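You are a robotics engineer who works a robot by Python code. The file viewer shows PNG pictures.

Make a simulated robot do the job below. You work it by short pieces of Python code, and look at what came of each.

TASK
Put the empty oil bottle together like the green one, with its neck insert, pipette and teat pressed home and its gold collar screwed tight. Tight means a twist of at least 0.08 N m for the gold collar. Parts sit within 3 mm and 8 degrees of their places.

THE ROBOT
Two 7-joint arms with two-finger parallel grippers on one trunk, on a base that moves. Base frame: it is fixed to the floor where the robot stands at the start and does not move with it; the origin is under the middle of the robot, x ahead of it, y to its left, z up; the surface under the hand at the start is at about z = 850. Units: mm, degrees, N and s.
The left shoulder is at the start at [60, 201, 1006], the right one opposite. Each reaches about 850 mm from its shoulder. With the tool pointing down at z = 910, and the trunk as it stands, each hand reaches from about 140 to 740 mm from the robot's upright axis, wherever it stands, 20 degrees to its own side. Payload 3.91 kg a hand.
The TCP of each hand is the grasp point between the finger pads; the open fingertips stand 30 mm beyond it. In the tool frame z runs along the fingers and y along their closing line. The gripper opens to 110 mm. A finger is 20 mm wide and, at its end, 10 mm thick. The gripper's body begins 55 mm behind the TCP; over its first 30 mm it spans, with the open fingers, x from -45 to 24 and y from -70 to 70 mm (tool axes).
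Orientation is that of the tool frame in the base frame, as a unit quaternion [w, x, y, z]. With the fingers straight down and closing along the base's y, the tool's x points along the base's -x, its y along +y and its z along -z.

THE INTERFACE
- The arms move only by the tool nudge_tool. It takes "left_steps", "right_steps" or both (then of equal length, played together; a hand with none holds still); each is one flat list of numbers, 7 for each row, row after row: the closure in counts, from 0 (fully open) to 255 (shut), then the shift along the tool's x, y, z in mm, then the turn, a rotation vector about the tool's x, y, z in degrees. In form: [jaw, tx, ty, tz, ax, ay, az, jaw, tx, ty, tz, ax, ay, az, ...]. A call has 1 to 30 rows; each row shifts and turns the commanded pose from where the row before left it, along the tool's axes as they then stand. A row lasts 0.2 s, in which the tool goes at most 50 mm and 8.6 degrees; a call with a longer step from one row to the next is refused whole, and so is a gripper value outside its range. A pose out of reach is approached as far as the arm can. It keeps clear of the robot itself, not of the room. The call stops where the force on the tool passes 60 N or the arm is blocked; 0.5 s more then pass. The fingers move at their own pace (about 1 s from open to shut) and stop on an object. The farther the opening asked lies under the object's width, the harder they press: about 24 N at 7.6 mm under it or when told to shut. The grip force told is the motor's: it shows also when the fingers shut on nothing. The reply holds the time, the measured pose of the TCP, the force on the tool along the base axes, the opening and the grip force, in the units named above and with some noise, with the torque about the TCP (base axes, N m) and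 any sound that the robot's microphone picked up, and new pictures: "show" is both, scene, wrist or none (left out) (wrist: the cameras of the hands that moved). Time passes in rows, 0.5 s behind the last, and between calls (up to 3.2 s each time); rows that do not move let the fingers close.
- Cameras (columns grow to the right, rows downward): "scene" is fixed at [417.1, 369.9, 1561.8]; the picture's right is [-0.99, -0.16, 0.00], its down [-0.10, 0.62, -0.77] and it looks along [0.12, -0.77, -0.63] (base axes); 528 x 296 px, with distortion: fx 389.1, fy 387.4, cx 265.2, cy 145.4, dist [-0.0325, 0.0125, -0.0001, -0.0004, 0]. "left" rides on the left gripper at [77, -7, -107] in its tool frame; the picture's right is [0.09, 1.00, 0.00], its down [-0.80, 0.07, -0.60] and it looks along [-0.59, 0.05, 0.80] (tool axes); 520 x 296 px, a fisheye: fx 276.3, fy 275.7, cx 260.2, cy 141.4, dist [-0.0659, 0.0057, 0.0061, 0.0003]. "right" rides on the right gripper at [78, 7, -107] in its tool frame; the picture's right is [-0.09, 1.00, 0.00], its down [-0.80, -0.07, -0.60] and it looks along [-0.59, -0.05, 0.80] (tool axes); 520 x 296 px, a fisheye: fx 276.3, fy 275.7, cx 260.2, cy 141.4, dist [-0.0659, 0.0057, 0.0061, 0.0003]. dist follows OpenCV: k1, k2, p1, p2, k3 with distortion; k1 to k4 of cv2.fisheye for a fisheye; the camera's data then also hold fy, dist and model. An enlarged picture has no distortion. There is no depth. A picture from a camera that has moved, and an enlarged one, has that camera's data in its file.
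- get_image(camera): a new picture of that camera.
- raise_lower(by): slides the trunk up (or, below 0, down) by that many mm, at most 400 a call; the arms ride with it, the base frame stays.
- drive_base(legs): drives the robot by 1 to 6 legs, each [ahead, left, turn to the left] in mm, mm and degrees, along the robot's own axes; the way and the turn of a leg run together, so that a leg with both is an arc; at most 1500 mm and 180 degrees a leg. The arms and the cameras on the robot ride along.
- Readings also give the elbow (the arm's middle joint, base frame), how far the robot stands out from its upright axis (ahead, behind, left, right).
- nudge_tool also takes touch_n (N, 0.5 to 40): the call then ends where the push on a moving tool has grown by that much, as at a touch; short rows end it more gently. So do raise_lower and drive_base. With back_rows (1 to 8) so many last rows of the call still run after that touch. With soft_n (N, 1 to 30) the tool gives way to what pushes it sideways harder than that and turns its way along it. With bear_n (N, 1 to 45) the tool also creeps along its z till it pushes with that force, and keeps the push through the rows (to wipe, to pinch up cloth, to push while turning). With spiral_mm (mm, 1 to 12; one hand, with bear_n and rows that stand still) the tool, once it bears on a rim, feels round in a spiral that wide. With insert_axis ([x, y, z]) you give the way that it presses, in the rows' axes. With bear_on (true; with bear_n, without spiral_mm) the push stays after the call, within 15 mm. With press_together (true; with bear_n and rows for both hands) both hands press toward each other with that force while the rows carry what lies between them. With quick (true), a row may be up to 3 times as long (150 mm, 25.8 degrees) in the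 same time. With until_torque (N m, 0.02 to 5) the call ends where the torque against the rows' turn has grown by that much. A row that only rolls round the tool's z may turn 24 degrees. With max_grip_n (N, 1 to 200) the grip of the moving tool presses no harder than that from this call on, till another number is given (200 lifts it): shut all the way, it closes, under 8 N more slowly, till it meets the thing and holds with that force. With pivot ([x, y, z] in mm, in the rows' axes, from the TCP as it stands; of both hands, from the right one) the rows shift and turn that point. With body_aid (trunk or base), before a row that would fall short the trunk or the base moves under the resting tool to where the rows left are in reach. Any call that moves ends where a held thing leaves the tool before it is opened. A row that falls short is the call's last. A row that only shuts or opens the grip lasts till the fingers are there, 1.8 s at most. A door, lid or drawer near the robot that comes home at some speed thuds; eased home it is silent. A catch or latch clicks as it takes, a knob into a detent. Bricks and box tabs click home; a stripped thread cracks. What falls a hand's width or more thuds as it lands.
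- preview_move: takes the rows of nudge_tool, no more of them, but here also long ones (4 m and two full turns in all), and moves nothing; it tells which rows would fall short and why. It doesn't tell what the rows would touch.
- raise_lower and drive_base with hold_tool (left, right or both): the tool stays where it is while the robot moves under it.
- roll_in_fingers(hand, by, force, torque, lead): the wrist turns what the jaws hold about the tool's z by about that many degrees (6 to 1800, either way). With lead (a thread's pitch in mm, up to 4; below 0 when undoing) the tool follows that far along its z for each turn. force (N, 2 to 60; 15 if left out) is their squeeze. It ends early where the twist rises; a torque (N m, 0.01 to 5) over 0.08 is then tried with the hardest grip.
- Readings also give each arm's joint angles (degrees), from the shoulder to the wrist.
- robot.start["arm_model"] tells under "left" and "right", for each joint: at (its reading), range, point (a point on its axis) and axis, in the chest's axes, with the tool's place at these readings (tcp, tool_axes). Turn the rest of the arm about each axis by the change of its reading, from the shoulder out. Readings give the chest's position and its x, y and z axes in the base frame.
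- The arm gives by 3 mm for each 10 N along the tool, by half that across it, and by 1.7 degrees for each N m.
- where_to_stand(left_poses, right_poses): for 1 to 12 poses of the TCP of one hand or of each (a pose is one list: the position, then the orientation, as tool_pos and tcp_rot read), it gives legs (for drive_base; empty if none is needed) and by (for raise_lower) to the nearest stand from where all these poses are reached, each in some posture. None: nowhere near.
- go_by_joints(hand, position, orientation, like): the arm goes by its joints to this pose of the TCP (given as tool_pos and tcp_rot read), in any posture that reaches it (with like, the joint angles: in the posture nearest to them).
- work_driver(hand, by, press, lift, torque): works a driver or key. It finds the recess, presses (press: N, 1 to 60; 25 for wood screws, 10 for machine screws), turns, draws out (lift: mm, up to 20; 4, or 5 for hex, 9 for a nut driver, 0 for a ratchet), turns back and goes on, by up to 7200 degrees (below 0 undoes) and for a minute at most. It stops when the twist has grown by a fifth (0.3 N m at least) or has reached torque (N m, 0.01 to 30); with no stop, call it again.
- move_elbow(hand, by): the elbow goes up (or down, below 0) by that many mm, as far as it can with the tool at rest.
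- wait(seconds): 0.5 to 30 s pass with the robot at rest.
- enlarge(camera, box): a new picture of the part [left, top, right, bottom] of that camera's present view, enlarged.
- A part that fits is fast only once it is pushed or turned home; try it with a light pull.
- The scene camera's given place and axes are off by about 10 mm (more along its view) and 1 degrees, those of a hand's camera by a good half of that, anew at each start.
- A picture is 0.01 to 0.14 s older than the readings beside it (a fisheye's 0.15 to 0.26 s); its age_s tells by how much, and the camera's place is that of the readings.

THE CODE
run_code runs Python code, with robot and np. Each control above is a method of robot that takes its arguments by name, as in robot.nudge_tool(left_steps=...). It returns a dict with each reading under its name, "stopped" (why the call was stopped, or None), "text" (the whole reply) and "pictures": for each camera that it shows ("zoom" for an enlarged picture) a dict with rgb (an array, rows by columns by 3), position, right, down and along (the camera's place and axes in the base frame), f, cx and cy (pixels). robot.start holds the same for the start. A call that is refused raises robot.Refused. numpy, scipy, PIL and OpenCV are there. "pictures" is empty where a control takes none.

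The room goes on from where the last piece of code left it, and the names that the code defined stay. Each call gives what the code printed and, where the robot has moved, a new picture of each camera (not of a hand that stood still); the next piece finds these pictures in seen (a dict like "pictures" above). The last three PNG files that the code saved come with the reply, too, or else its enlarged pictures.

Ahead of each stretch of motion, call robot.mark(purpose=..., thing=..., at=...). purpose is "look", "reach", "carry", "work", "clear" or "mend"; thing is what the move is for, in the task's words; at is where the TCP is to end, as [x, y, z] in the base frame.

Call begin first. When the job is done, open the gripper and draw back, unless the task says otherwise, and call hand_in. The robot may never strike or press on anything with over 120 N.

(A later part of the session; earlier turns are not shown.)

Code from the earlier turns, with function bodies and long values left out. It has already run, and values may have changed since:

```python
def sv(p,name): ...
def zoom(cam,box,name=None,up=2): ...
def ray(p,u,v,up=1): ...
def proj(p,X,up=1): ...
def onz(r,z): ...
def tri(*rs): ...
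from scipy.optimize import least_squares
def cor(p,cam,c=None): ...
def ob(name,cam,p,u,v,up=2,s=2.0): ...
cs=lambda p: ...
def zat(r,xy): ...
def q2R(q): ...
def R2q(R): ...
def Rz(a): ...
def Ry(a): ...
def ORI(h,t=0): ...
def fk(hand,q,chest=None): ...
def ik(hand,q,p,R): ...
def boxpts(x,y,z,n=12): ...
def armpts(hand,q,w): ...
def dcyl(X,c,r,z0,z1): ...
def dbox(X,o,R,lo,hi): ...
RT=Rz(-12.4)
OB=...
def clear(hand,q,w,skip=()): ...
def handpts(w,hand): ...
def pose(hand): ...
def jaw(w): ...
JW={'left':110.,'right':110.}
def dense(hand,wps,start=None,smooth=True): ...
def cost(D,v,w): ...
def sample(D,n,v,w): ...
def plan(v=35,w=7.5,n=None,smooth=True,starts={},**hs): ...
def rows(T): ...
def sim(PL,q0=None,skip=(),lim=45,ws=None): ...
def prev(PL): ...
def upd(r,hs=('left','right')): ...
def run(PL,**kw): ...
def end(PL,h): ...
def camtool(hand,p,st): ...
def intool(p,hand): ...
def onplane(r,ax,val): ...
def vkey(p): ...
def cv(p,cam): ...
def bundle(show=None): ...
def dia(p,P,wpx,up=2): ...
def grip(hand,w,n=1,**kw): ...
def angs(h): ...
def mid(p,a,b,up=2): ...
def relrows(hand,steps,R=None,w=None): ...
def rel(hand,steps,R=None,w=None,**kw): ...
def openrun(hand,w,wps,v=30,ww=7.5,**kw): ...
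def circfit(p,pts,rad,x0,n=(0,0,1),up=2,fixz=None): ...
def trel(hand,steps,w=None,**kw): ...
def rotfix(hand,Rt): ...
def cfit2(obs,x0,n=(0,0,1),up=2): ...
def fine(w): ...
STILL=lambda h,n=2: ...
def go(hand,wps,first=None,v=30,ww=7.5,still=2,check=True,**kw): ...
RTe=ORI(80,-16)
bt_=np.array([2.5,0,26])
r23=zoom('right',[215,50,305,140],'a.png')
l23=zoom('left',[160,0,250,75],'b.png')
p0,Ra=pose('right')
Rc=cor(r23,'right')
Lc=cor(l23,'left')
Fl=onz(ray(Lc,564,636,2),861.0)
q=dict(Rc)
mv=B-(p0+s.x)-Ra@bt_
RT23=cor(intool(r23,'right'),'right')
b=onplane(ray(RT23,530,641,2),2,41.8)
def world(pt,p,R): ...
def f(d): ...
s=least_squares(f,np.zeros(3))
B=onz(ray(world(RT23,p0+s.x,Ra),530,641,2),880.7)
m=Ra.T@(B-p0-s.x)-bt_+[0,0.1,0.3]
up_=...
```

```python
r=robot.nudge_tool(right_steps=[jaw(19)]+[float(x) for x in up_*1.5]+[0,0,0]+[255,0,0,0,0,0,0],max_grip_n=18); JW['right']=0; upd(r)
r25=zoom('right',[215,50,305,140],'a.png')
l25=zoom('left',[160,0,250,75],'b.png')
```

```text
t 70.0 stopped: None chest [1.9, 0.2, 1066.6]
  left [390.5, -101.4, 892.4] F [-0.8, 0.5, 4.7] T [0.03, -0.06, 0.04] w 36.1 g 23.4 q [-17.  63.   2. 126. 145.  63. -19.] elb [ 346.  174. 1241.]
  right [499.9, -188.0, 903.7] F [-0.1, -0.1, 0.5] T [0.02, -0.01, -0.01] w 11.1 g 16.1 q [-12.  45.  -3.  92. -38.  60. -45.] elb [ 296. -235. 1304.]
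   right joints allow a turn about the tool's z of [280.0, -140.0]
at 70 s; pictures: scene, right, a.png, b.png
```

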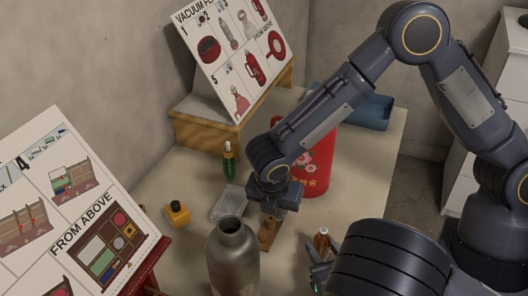

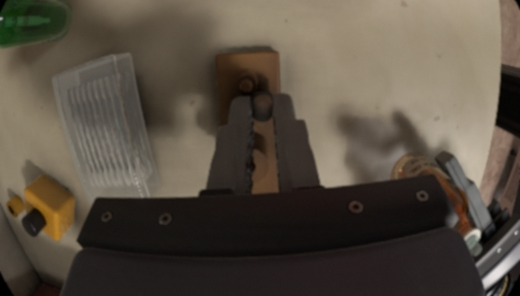

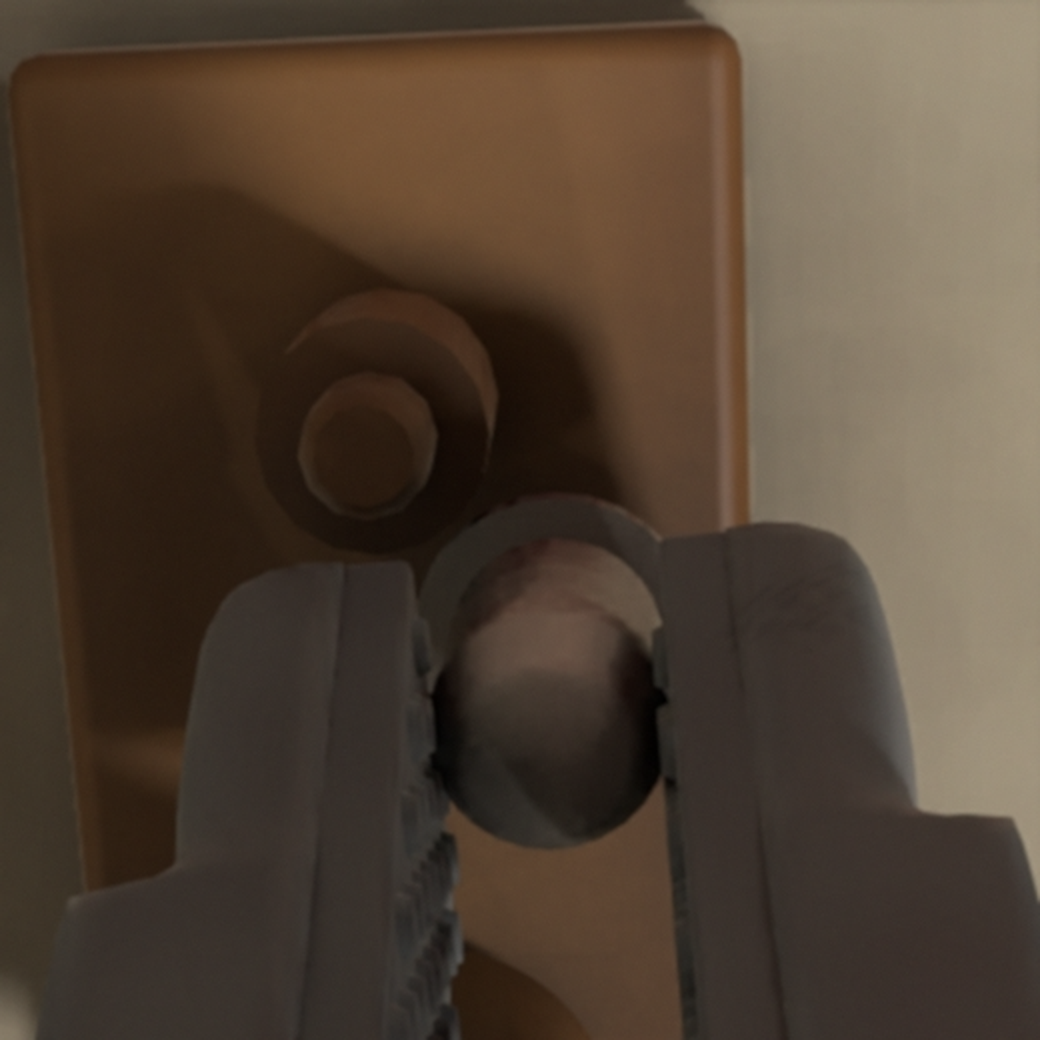

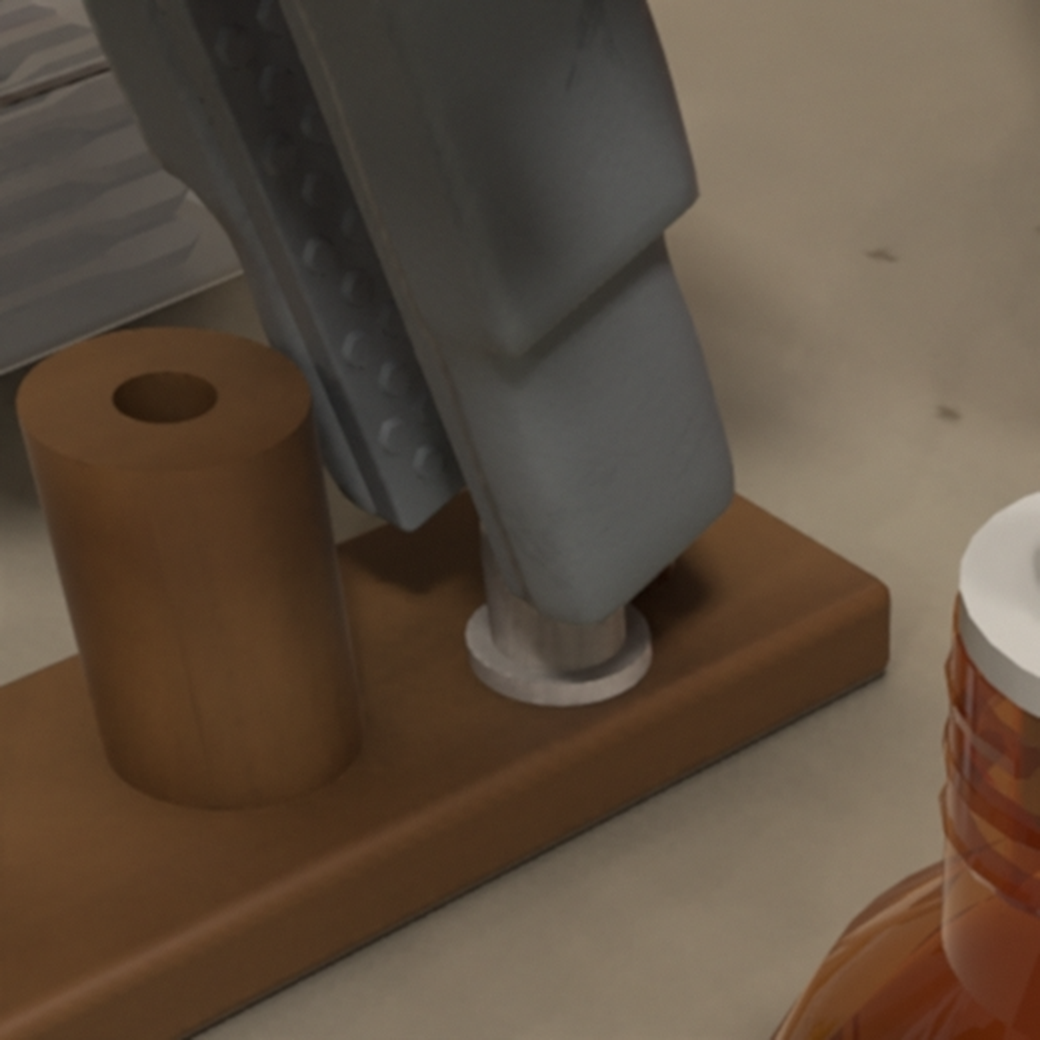

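```python
tb=np.array([2.6,0,24.7])+21.9*(RTe.T@np.array([0,0,-1.]))
RW2=ORI(88,-16); SB=np.array([396.5,-113.6,953.5]); pH=SB+[0,0,3.5]-RW2@tb
p0,Ra=pose('right')
wps=[(p0+[0,0,30],Ra,0),(p0+[-22,14,85],ORI(82,-16),0),(pH+[22,-14,12],RW2,0),(pH,RW2,0)]
P=plan(right=wps+[(pH-[0,0,20],RW2,0)]); sim(P,ws={'left':37})
```

```text
rows 9 near: {('right', 'table'): (22, 'finger', 0), ('right', 'red'): (25, 'cam', 1), ('right', 'stand'): (2, 'finger', 0)} arm-arm (15, 'cam', 'box', 9)
   right q [-26.  32.   3. 107. -36.  66. -37.] elbow [ 221. -226. 1363.]
at 70 s; pictures: none, as the robot has not moved
```

```python
RW2=ORI(78,-16); pH=SB+[0,0,3.5]-RW2@tb
robot.mark(purpose='carry',thing='teat',at=list(map(float,pH-[0,0,11.5])))
r=go('right',[(p0+[0,0,30],Ra,0),(p0+[-22,14,85],ORI(80,-16),0),(pH+[22,-14,12],RW2,0),(pH,RW2,0)],v=24)
print(pH)
r26=zoom('right',[215,50,305,140],'a.png')
l26=zoom('left',[205,0,325,30],'b.png')
s26=zoom('scene',[285,205,365,250],'c.png')
```

```text
rows 11 near: {('right', 'table'): (22, 'finger', 0), ('right', 'red'): (25, 'cam', 1), ('right', 'stand'): (2, 'finger', 0)} arm-arm (29, 'cam', 'body', 11)
   right q [-27.  31.   2. 103. -32.  71. -31.] elbow [ 216. -227. 1366.]
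t 72.8 stopped: None chest [1.7, 0.3, 1066.6]
  left [390.5, -101.4, 892.4] F [0.4, -0.1, 2.7] T [-0.03, -0.08, 0.02] w 36.1 g 24.6 q [-17.  63.   2. 126. 145.  63. -19.] elb [ 346.  174. 1241.]
  right [397.4, -104.0, 1002.9] F [0.6, 0.4, -1.1] T [0.02, -0.04, 0.01] w 11.1 g 15.5 q [-27.  30.   2. 104. -32.  71. -31.] elb [ 212. -229. 1367.]
   left_mean force [-0.28, 0.57, 3.3]
   right_mean force [-0.33, 0.0, -0.36]
   right joints allow a turn about the tool's z of [270.0, -160.0]
{'head': 77.83, 'z': [-0.0524, -0.2663, -0.9625], 'ytilt': -0.29, 'tilt': 15.75}
[ 398.44 -104.5  1001.93]
at 73 s; pictures: scene, right, a.png, b.png, c.png
```

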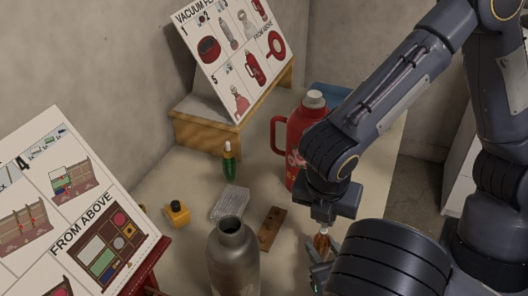

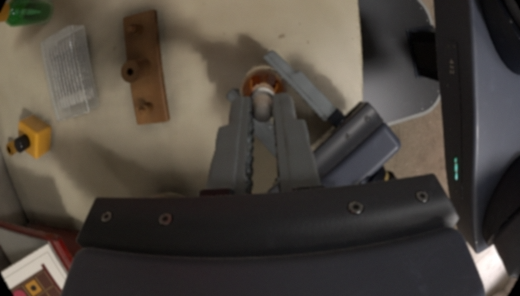

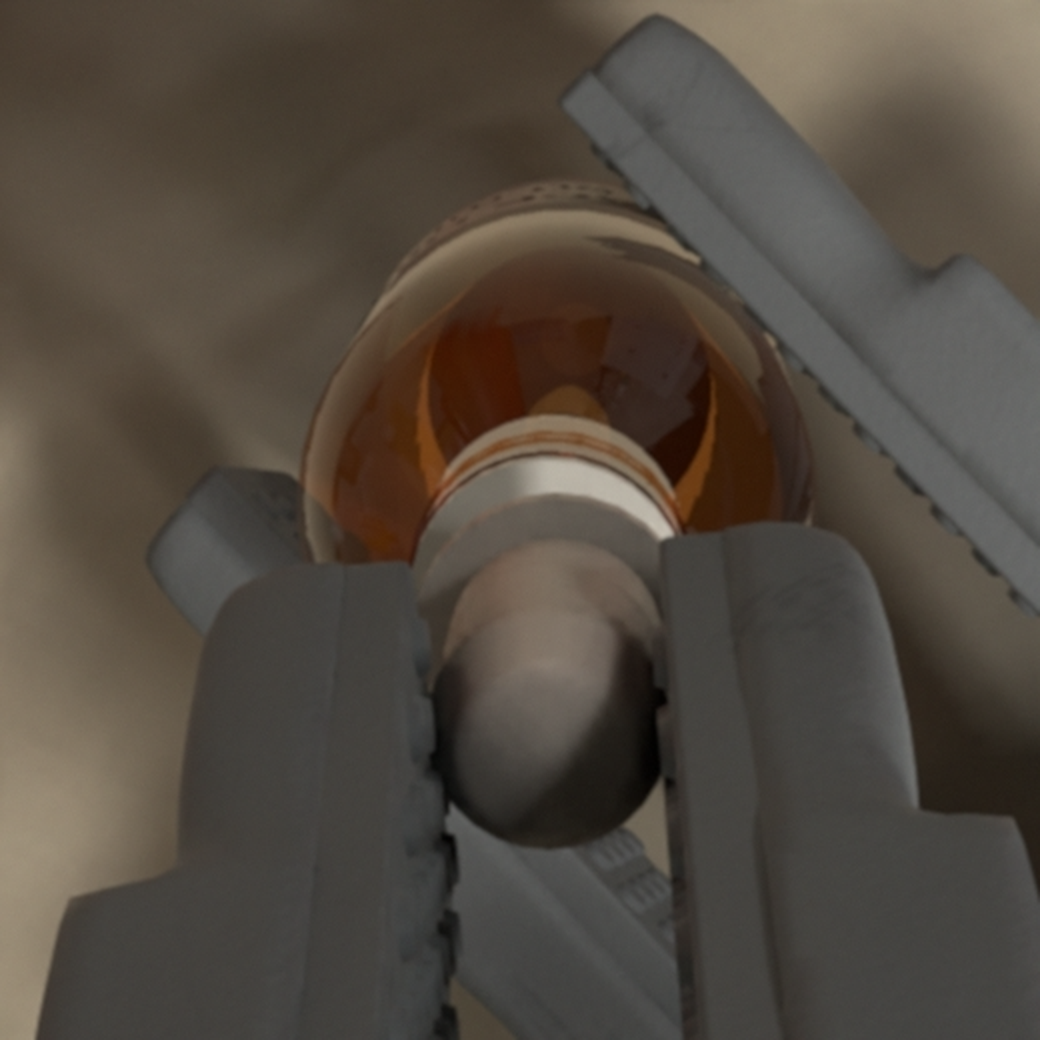

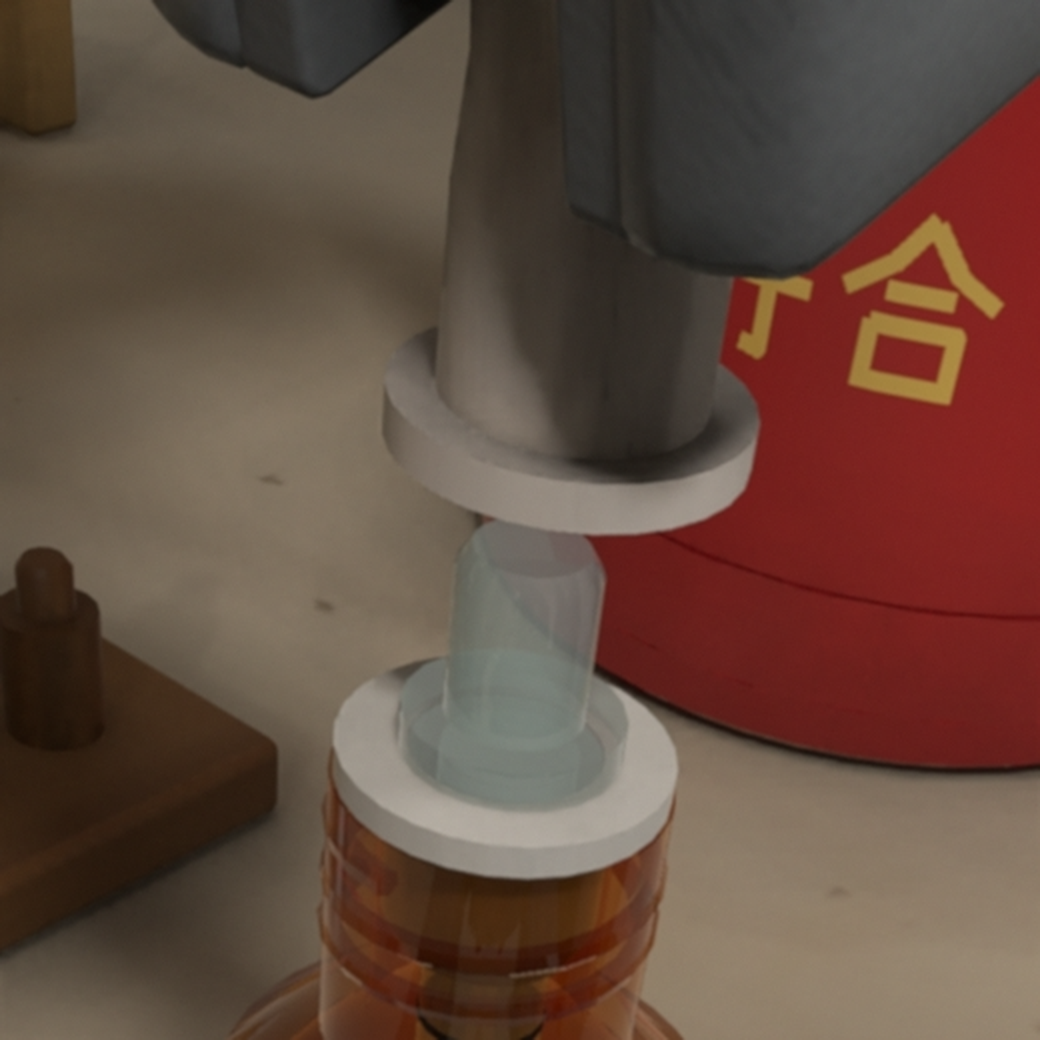

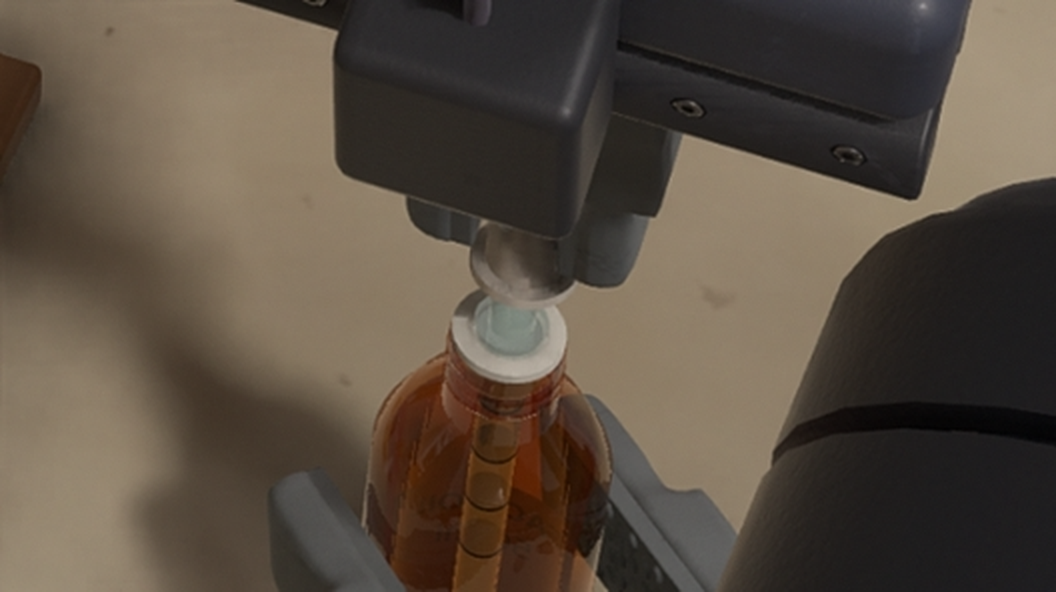

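```python
p0,Ra=pose('right'); Lc=cor(l26,'left'); RT26=cor(intool(r26,'right'),'right'); Sc=cs(s26)
def cres(p,pts,c,rad):
    out=[]
    for u,v in pts:
        X=onz(ray(p,u,v,2),c[2]); out.append(np.linalg.norm(X-c)-rad)
    return out
I,e=circfit(Lc,[(333,738),(678,770),(525,846),(400,667)],8.55,[396,-113,943]); print('insert',I,e)
St=zat(ray(Lc,532,547,2),I); print('stub top',St,onz(ray(Lc,513,712,2),I[2]+2.4))
def f(x):
    c=x[:3]; rad=x[3]; d=x[4:7]; Rw=world(RT26,p0+d,Ra)
    return np.r_[cres(Lc,[(384,388),(760,418),(595,483)],c,rad),cres(Rw,[(562,494),(420,612),(660,545)],c,rad),cres(Rw,[(555,455),(416,560),(672,530)],I,8.55),d*0.08,(rad-8)*0.5]
s=least_squares(f,np.r_[I+[0,0,16],8,0,0,0]); print(s.x,s.fun,'off',s.x[:3]-I)
print('scene',onz(ray(Sc,523,260,2),s.x[2])-onz(ray(Sc,509,331,2),I[2]))
print('left only',circfit(Lc,[(384,388),(760,418),(595,483)],8.0,s.x[:3])[0]-I)
```

```text
insert [ 396.3  -113.58  943.38] [ 0.06  0.03 -0.04 -0.05]
stub top [ 396.18 -113.64  953.27] [ 395.75 -112.7   945.78]
[ 395.28 -114.05  960.06    8.12   -0.5    -1.62    1.01] [ 0.11  0.09 -0.01  0.17 -0.14 -0.18 -0.03 -0.   -0.01 -0.04 -0.13  0.08
  0.06] off [-1.02 -0.47 16.68]
scene [-0.55 -0.11 16.68]
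left only [-2.09  1.95 17.82]
at 73 s; pictures: none, as the robot has not moved
```

```python
r=rel('right',[[0.85,0.35,-2.5],[0,0,-2]]+[[0,0,-1.3]]*7,touch_n=3,max_grip_n=24)
l27=zoom('left',[205,0,325,30],'b.png')
r27=zoom('right',[215,50,305,140],'a.png')
```

```text
t 75.4 stopped: stopped in row 9 (right hand): the force on the tool changed by as much as was asked; the commanded pose now lies on the row's line, as far along as the tool got chest [1.7, 0.3, 1066.6]
  left [390.5, -101.4, 892.4] F [-0.7, 0.2, 3.3] T [-0.01, -0.04, 0.0] w 36.1 g 23.4 q [-17.  63.   2. 126. 145.  63. -19.] elb [ 346.  174. 1241.]
  right [397.7, -104.3, 990.4] F [-1.3, 0.2, -0.8] T [0.01, 0.03, 0.0] w 11.1 g 15.7 q [-26.  32.   2. 105. -33.  69. -30.] elb [ 220. -230. 1365.]
   right joints allow a turn about the tool's z of [270.0, -160.0]
   heard snap
   stopped in row 9 (right hand) the force on the tool changed by as much as was asked; the commanded pose now lies on the row's line, as far along as the tool got
at 75 s; pictures: scene, right, b.png, a.png
```

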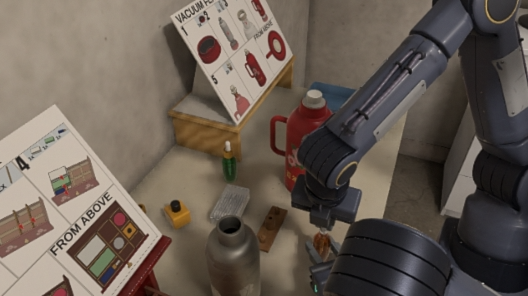

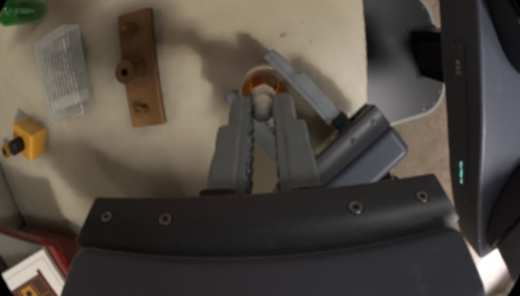

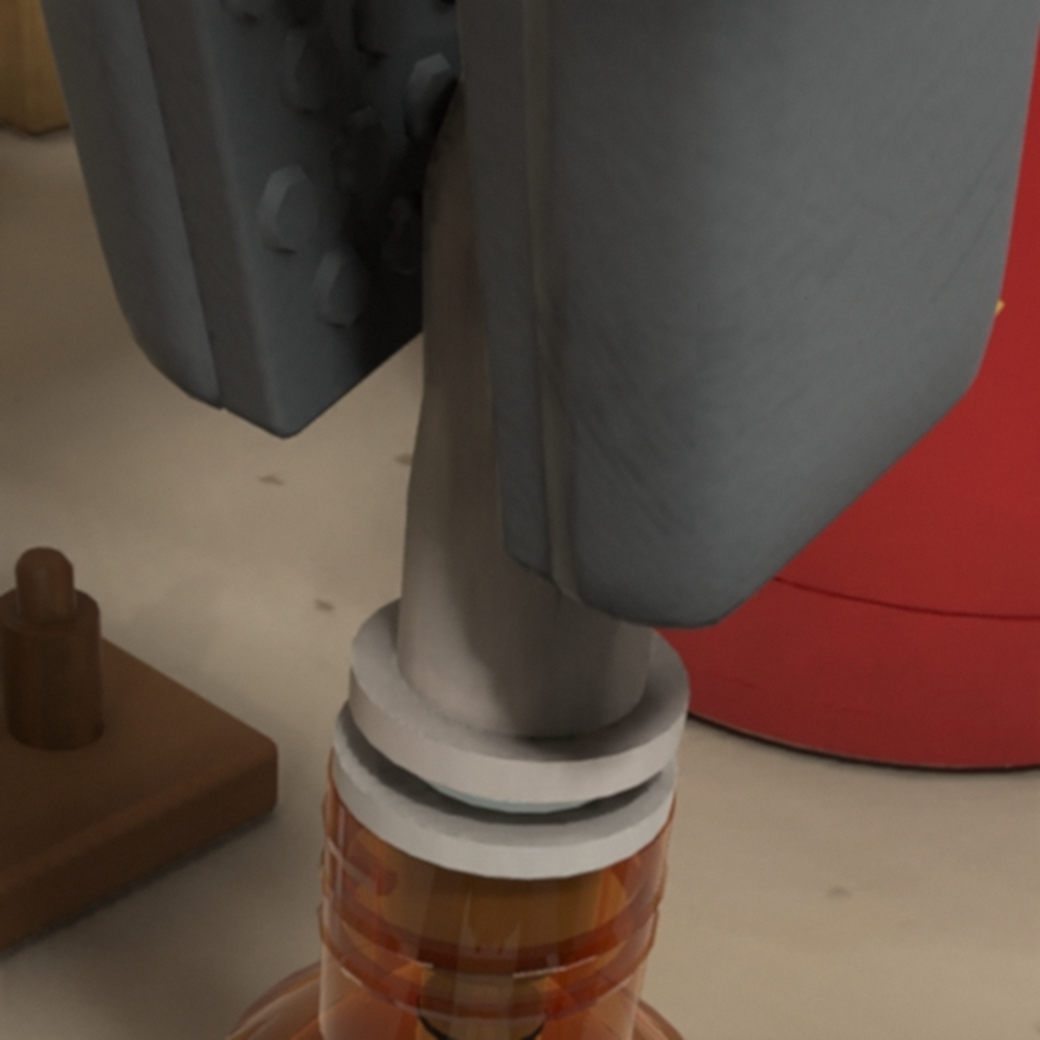

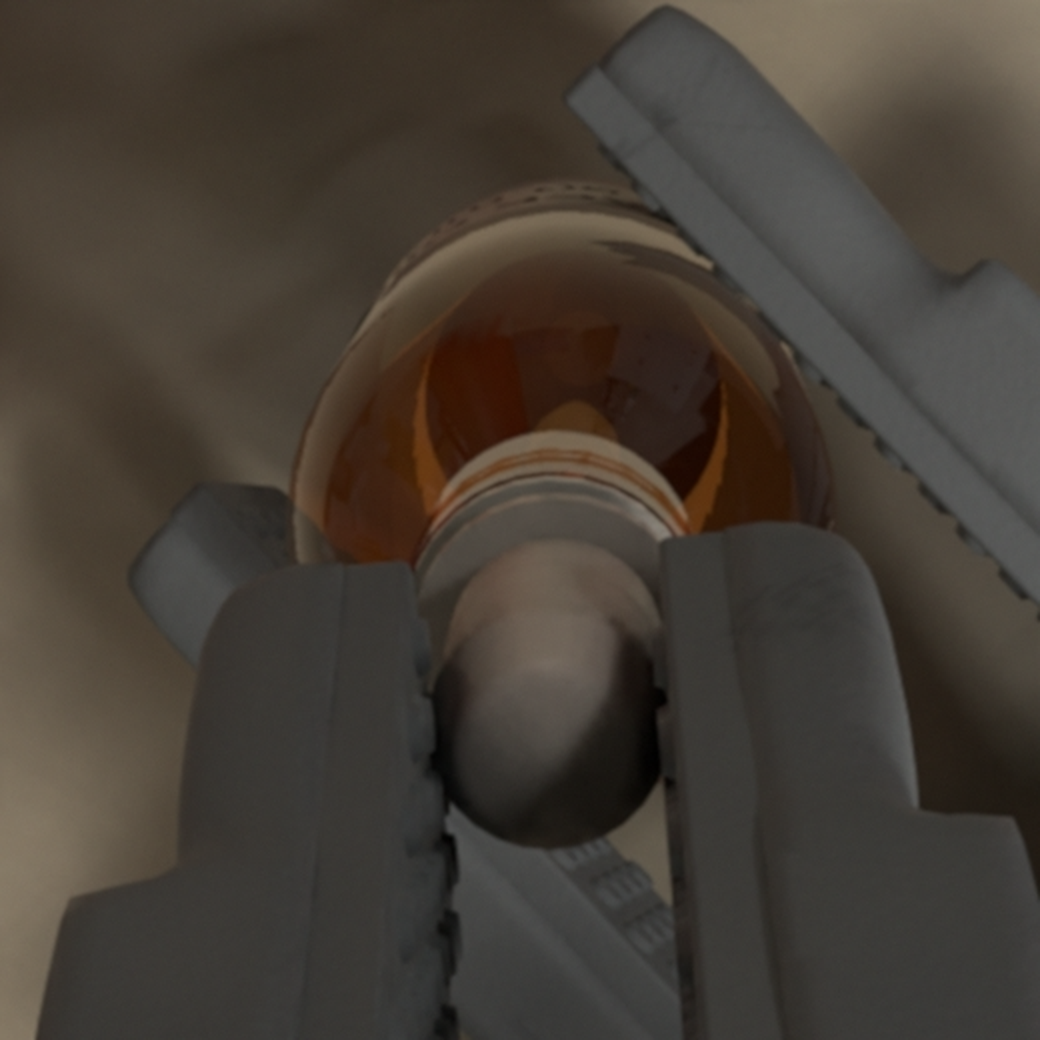

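```python
robot.mark(purpose='work',thing='teat',at=list(map(float,pose('right')[0]-[0,0,0.5])))
r=rel('right',[[0,0,-1.2]]*5,touch_n=9)
l28=zoom('left',[205,0,325,30],'b.png')
OB['bottle']=lambda X:np.minimum(dcyl(X,(396.3,-113.5),19,850,922),dcyl(X,(396.3,-113.5),9,850,975))
OB['perf']=lambda X:np.minimum(dcyl(X,(724,-162),29,850,884),dcyl(X,(725.5,-162),12,850,908))
OB['red']=lambda X:np.minimum.reduce([dcyl(X,(443.5,-330.5),58,850,1050),dcyl(X,(443.5,-330.5),36,850,1098),dcyl(X,(443.5,-330.5),19,850,1118),dbox(X,[443.5,-330.5,850],RT,[0,-15,80],[103,15,190])])
COL=np.array([819.7,-167.8,850.])
p0,Ra=pose('right')
for h,t in ((20,36),(15,35),(25,38),(10,35),(20,39)):
    RC=ORI(h,t); pC=COL+[0,0,16]-RC[:,2]*23
    print(h,t,'wrist dist',np.linalg.norm(pC-RC[:,2]*205-[60.6,-201.6,1067]))
    JW['right']=24
    P=plan(right=[(p0+[0,0,25],Ra,24),([480,-120,1030],ORI(55,5),32),([680,-170,985],ORI(h+5,t-4),40),(pC+[-25,-8,55],RC,40),(pC,RC,40)]); sim(P,ws={'left':37},lim=35); JW['right']=0
```

```text
t 76.8 stopped: stopped in row 5 (right hand): the force on the tool changed by as much as was asked; the commanded pose now lies on the row's line, as far along as the tool got chest [1.7, 0.3, 1066.5]
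  left [390.5, -101.4, 892.4] F [0.3, -0.7, 3.3] T [-0.03, -0.06, 0.02] w 36.1 g 23.7 q [-17.  63.   2. 126. 145.  63. -19.] elb [ 346.  174. 1241.]
  right [398.8, -103.4, 989.0] F [0.9, 0.4, -0.5] T [-0.02, 0.01, 0.02] w 11.1 g 15.9 q [-26.  32.   2. 104. -33.  69. -30.] elb [ 219. -225. 1363.]
   right joints allow a turn about the tool's z of [270.0, -160.0]
   stopped in row 5 (right hand) the force on the tool changed by as much as was asked; the commanded pose now lies on the row's line, as far along as the tool got
20 36 wrist dist 633.4975083836499
rows 18 near: {('right', 'table'): (4, 'finger', 18), ('right', 'red'): (8, 'elbow', 18), ('right', 'perf'): (13, 'body', 18), ('right', 'bottle'): (3, 'finger', 1)} arm-arm (20, 'cam', 'body', 0)
   right q [  2.  79.   0.  26.  -7.  42. -24.] elbow [ 392. -233. 1126.]
15 35 wrist dist 632.9406960886005
rows 18 near: {('right', 'table'): (4, 'finger', 18), ('right', 'red'): (17, 'elbow', 18), ('right', 'perf'): (16, 'body', 18), ('right', 'bottle'): (3, 'finger', 1)} arm-arm (20, 'cam', 'body', 0)
   right q [ -0.  79.  -3.  26.  -8.  42. -16.] elbow [ 392. -223. 1130.]
25 38 wrist dist 632.7558364601655
rows 18 near: {('right', 'table'): (4, 'finger', 18), ('right', 'red'): (-3, 'elbow', 18), ('right', 'perf'): (8, 'body', 18), ('right', 'bottle'): (3, 'finger', 1)} arm-arm (20, 'cam', 'body', 0)
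   right q [  4.  78.   4.  26.  -5.  41. -33.] elbow [ 391. -245. 1124.]
10 35 wrist dist 630.5695772375482
rows 18 near: {('right', 'table'): (4, 'finger', 18), ('right', 'red'): (27, 'elbow', 18), ('right', 'perf'): (17, 'body', 18), ('right', 'bottle'): (3, 'finger', 1)} arm-arm (20, 'cam', 'body', 0)
   right q [ -2.  78.  -6.  28. -10.  40.  -8.] elbow [ 391. -215. 1136.]
20 39 wrist dist 624.9087953226365
rows 18 near: {('right', 'table'): (4, 'finger', 18), ('right', 'red'): (6, 'fore', 18), ('right', 'perf'): (8, 'body', 18), ('right', 'buds'): (33, 'cam', 18), ('right', 'bottle'): (3, 'finger', 1)} arm-arm (20, 'cam', 'body', 0)
   right q [  2.  76.   1.  32.  -6.  35. -25.] elbow [ 389. -242. 1138.]
at 77 s; pictures: scene, b.png
```

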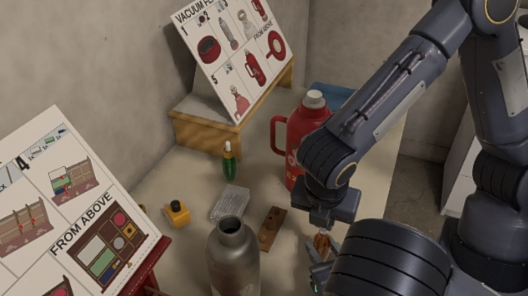

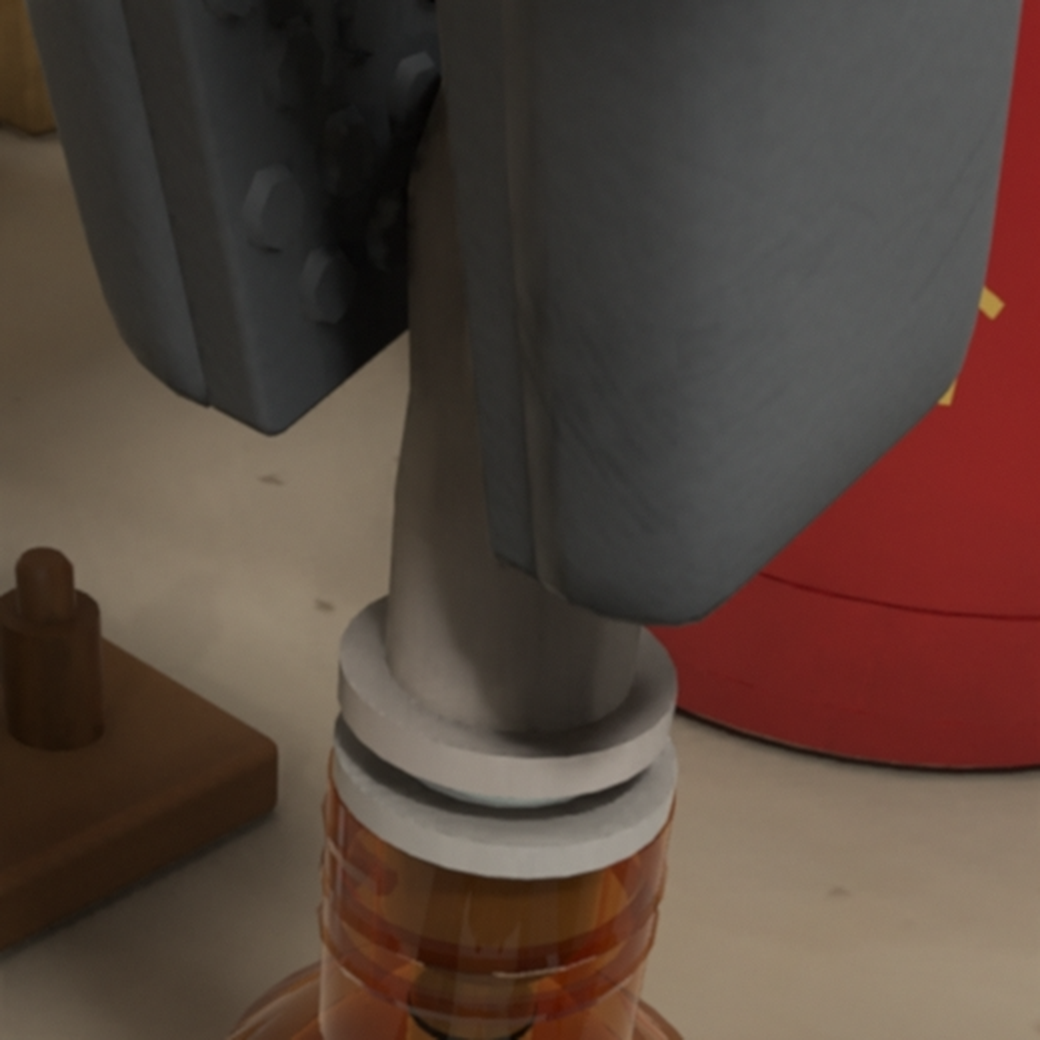

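```python
RC=ORI(12,34); pC=COL+[0,0,16]-RC[:,2]*23
wps=[(p0+[0,0,27],Ra,24),([480,-122,1035],ORI(54,3),32),([680,-165,995],ORI(20,29),40),(pC+[-28,-4,62],RC,40),(pC+[-4,-1,26],RC,40)]
JW['right']=24; P=plan(right=wps+[(pC,RC,40)]); sim(P,ws={'left':37},lim=35)
t=robot.preview_move(right_steps=rows(P['right']))['text']; print(t)
if 'every row is in reach' in t:
    robot.mark(purpose='reach',thing='gold collar',at=list(map(float,pC)))
    r=go('right',wps,first=24,v=34,check=False); print(wps[-1][0])
    r29=zoom('right',[200,20,320,140],'a.png')
    l29=zoom('left',[180,0,350,60],'b.png')
    s29=zoom('scene',[100,50,400,230],'c.png')
```

```text
rows 18 near: {('right', 'table'): (4, 'finger', 18), ('right', 'red'): (22, 'elbow', 18), ('right', 'perf'): (19, 'body', 18), ('right', 'bottle'): (3, 'finger', 1)} arm-arm (20, 'cam', 'body', 0)
   right q [ -1.  79.  -5.  25.  -9.  43. -11.] elbow [ 393. -216. 1128.]
every row is in reach
t 82.0 stopped: None chest [2.5, 0.2, 1066.6]
  left [390.4, -101.3, 892.4] F [-0.8, 0.6, 4.0] T [0.01, -0.06, 0.05] w 36.1 g 24.1 q [-17.  63.   2. 127. 145.  63. -20.] elb [ 346.  174. 1241.]
  right [801.4, -170.5, 910.9] F [0.5, 0.5, -0.8] T [0.0, -0.01, -0.01] w 39.2 g 0.1 q [ -2.  74.  -5.  30. -10.  43. -10.] elb [ 385. -217. 1156.]
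   left_mean force [-0.56, 0.21, 3.38]
   right_mean force [-0.02, 0.01, 0.0]
   right joints allow a turn about the tool's z of [190.0, -170.0]
{'head': 11.83, 'z': [0.5474, 0.1179, -0.8285], 'ytilt': 0.22, 'tilt': 34.05}
[ 803.12 -171.47  911.07]
at 82 s; pictures: scene, right, a.png, b.png, c.png
```

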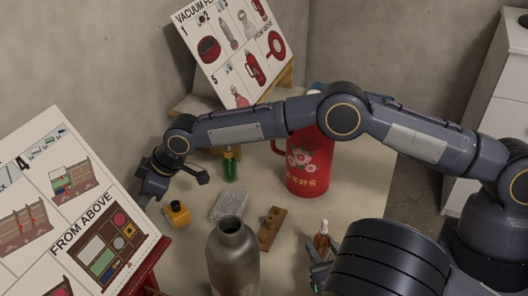

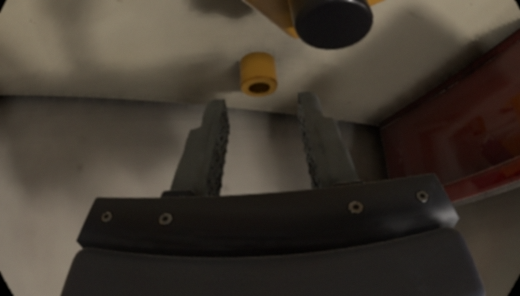

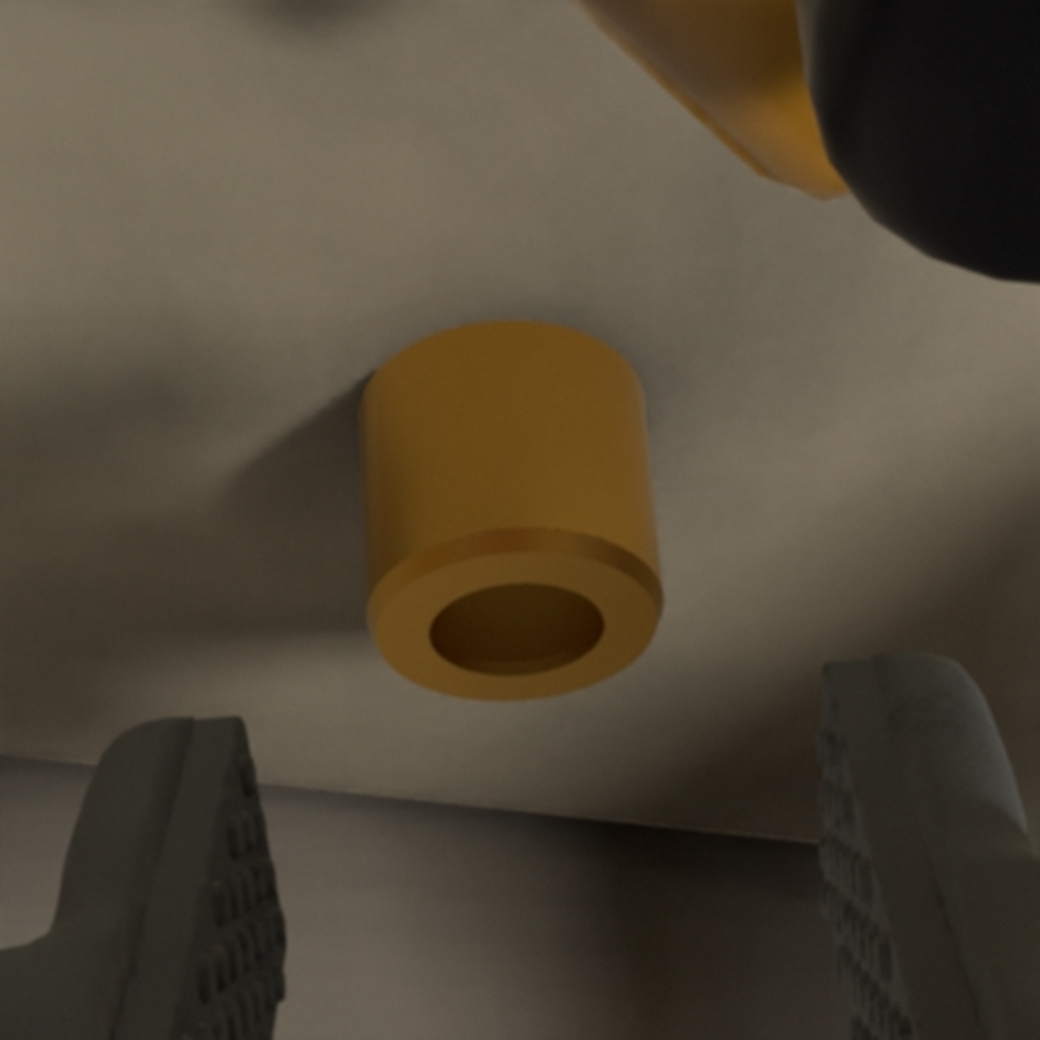

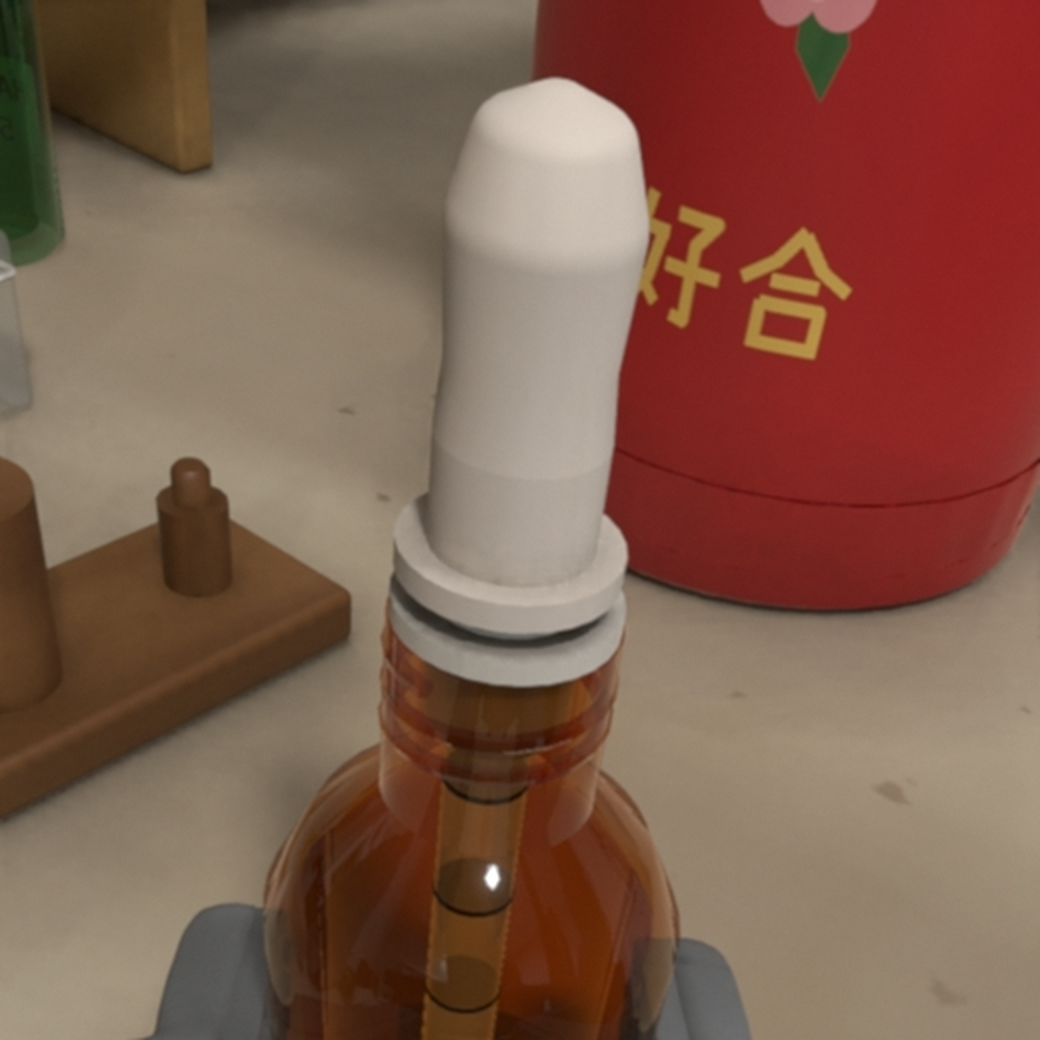

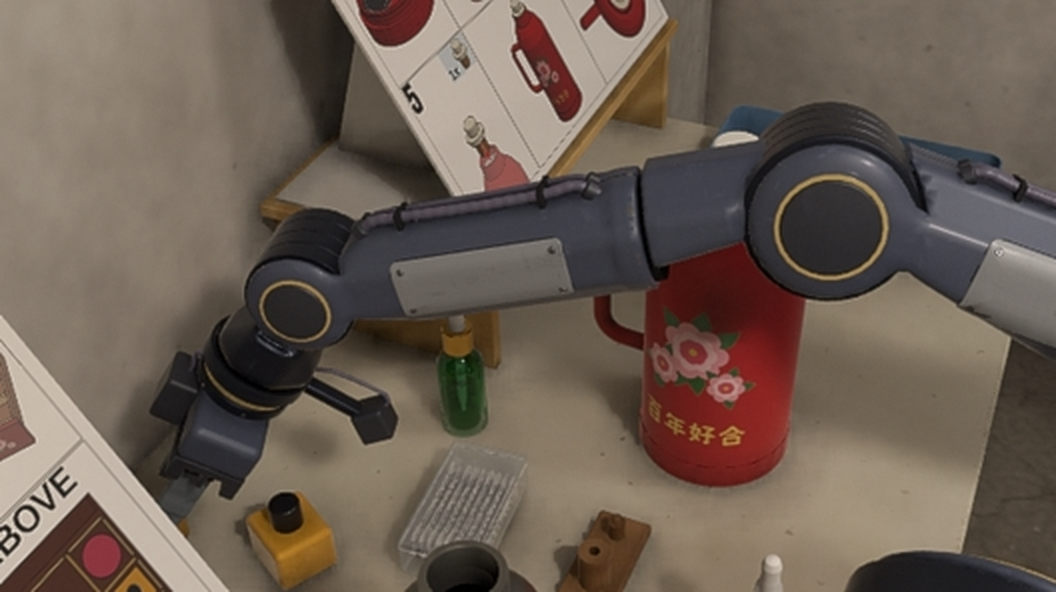

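```python
p0,Ra=pose('right'); RT29=cor(intool(r29,'right'),'right'); Rw=world(RT29,p0,Ra)
print('bottom r=11.35',circfit(Rw,[(359,412),(646,400),(510,320)],11.35,COL),'on table',circfit(Rw,[(359,412),(646,400),(510,320)],11.35,COL,fixz=850))
cb=circfit(Rw,[(359,412),(646,400),(510,320)],11.35,COL,fixz=850)[0]
ct=zat(ray(Rw,517,629,2),cb); print('top',ct,'hole',circfit(Rw,[(430,635),(604,623),(520,583),(512,676)],6.5,ct,fixz=ct[2]))
print('perf cap far edge',onz(ray(Rw,1030,282,2),906))
```

```text
bottom r=11.35 (array([ 818.46, -167.99,  851.5 ]), array([-0., -0., -0.])) on table (array([ 820.47, -167.67,   11.51]), array([0., 0., 0.]))
top [ 820.47 -167.66  869.68] hole (array([ 820.8 , -167.61,    6.77]), array([-0.04, -0.04,  0.04,  0.04]))
perf cap far edge [ 736.95 -161.75  906.  ]
at 82 s; pictures: none, as the robot has not moved
```

```python
tgt=np.array([820.0,-167.75,866.2])-Ra[:,2]*23; d=tgt-p0; print(d)
r=rel('right',[d*[.6,.6,.25],d*[.4,.4,.35],d*[0,0,.27],d*[0,0,.13],[0,0,0],[0,0,0]],w=33,touch_n=4)
r30=zoom('right',[200,40,320,160],'a.png')
```

```text
[  6.01   0.04 -25.64]
t 83.7 stopped: None chest [2.6, -0.3, 1065.9]
  left [390.4, -101.3, 892.4] F [0.0, 0.7, 4.5] T [0.01, -0.08, 0.0] w 36.1 g 24.0 q [-17.  63.   2. 127. 145.  63. -20.] elb [ 346.  174. 1241.]
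  right [807.4, -171.8, 886.2] F [-0.1, 0.4, 0.3] T [0.01, 0.01, 0.0] w 33.4 g 0.1 q [ -1.  79.  -5.  26.  -9.  43. -11.] elb [ 391. -216. 1130.]
   left_mean force [-0.28, 0.5, 3.46]
   right_mean force [-0.27, 0.02, -0.24]
   right joints allow a turn about the tool's z of [190.0, -170.0]
at 84 s; pictures: scene, right, a.png
```

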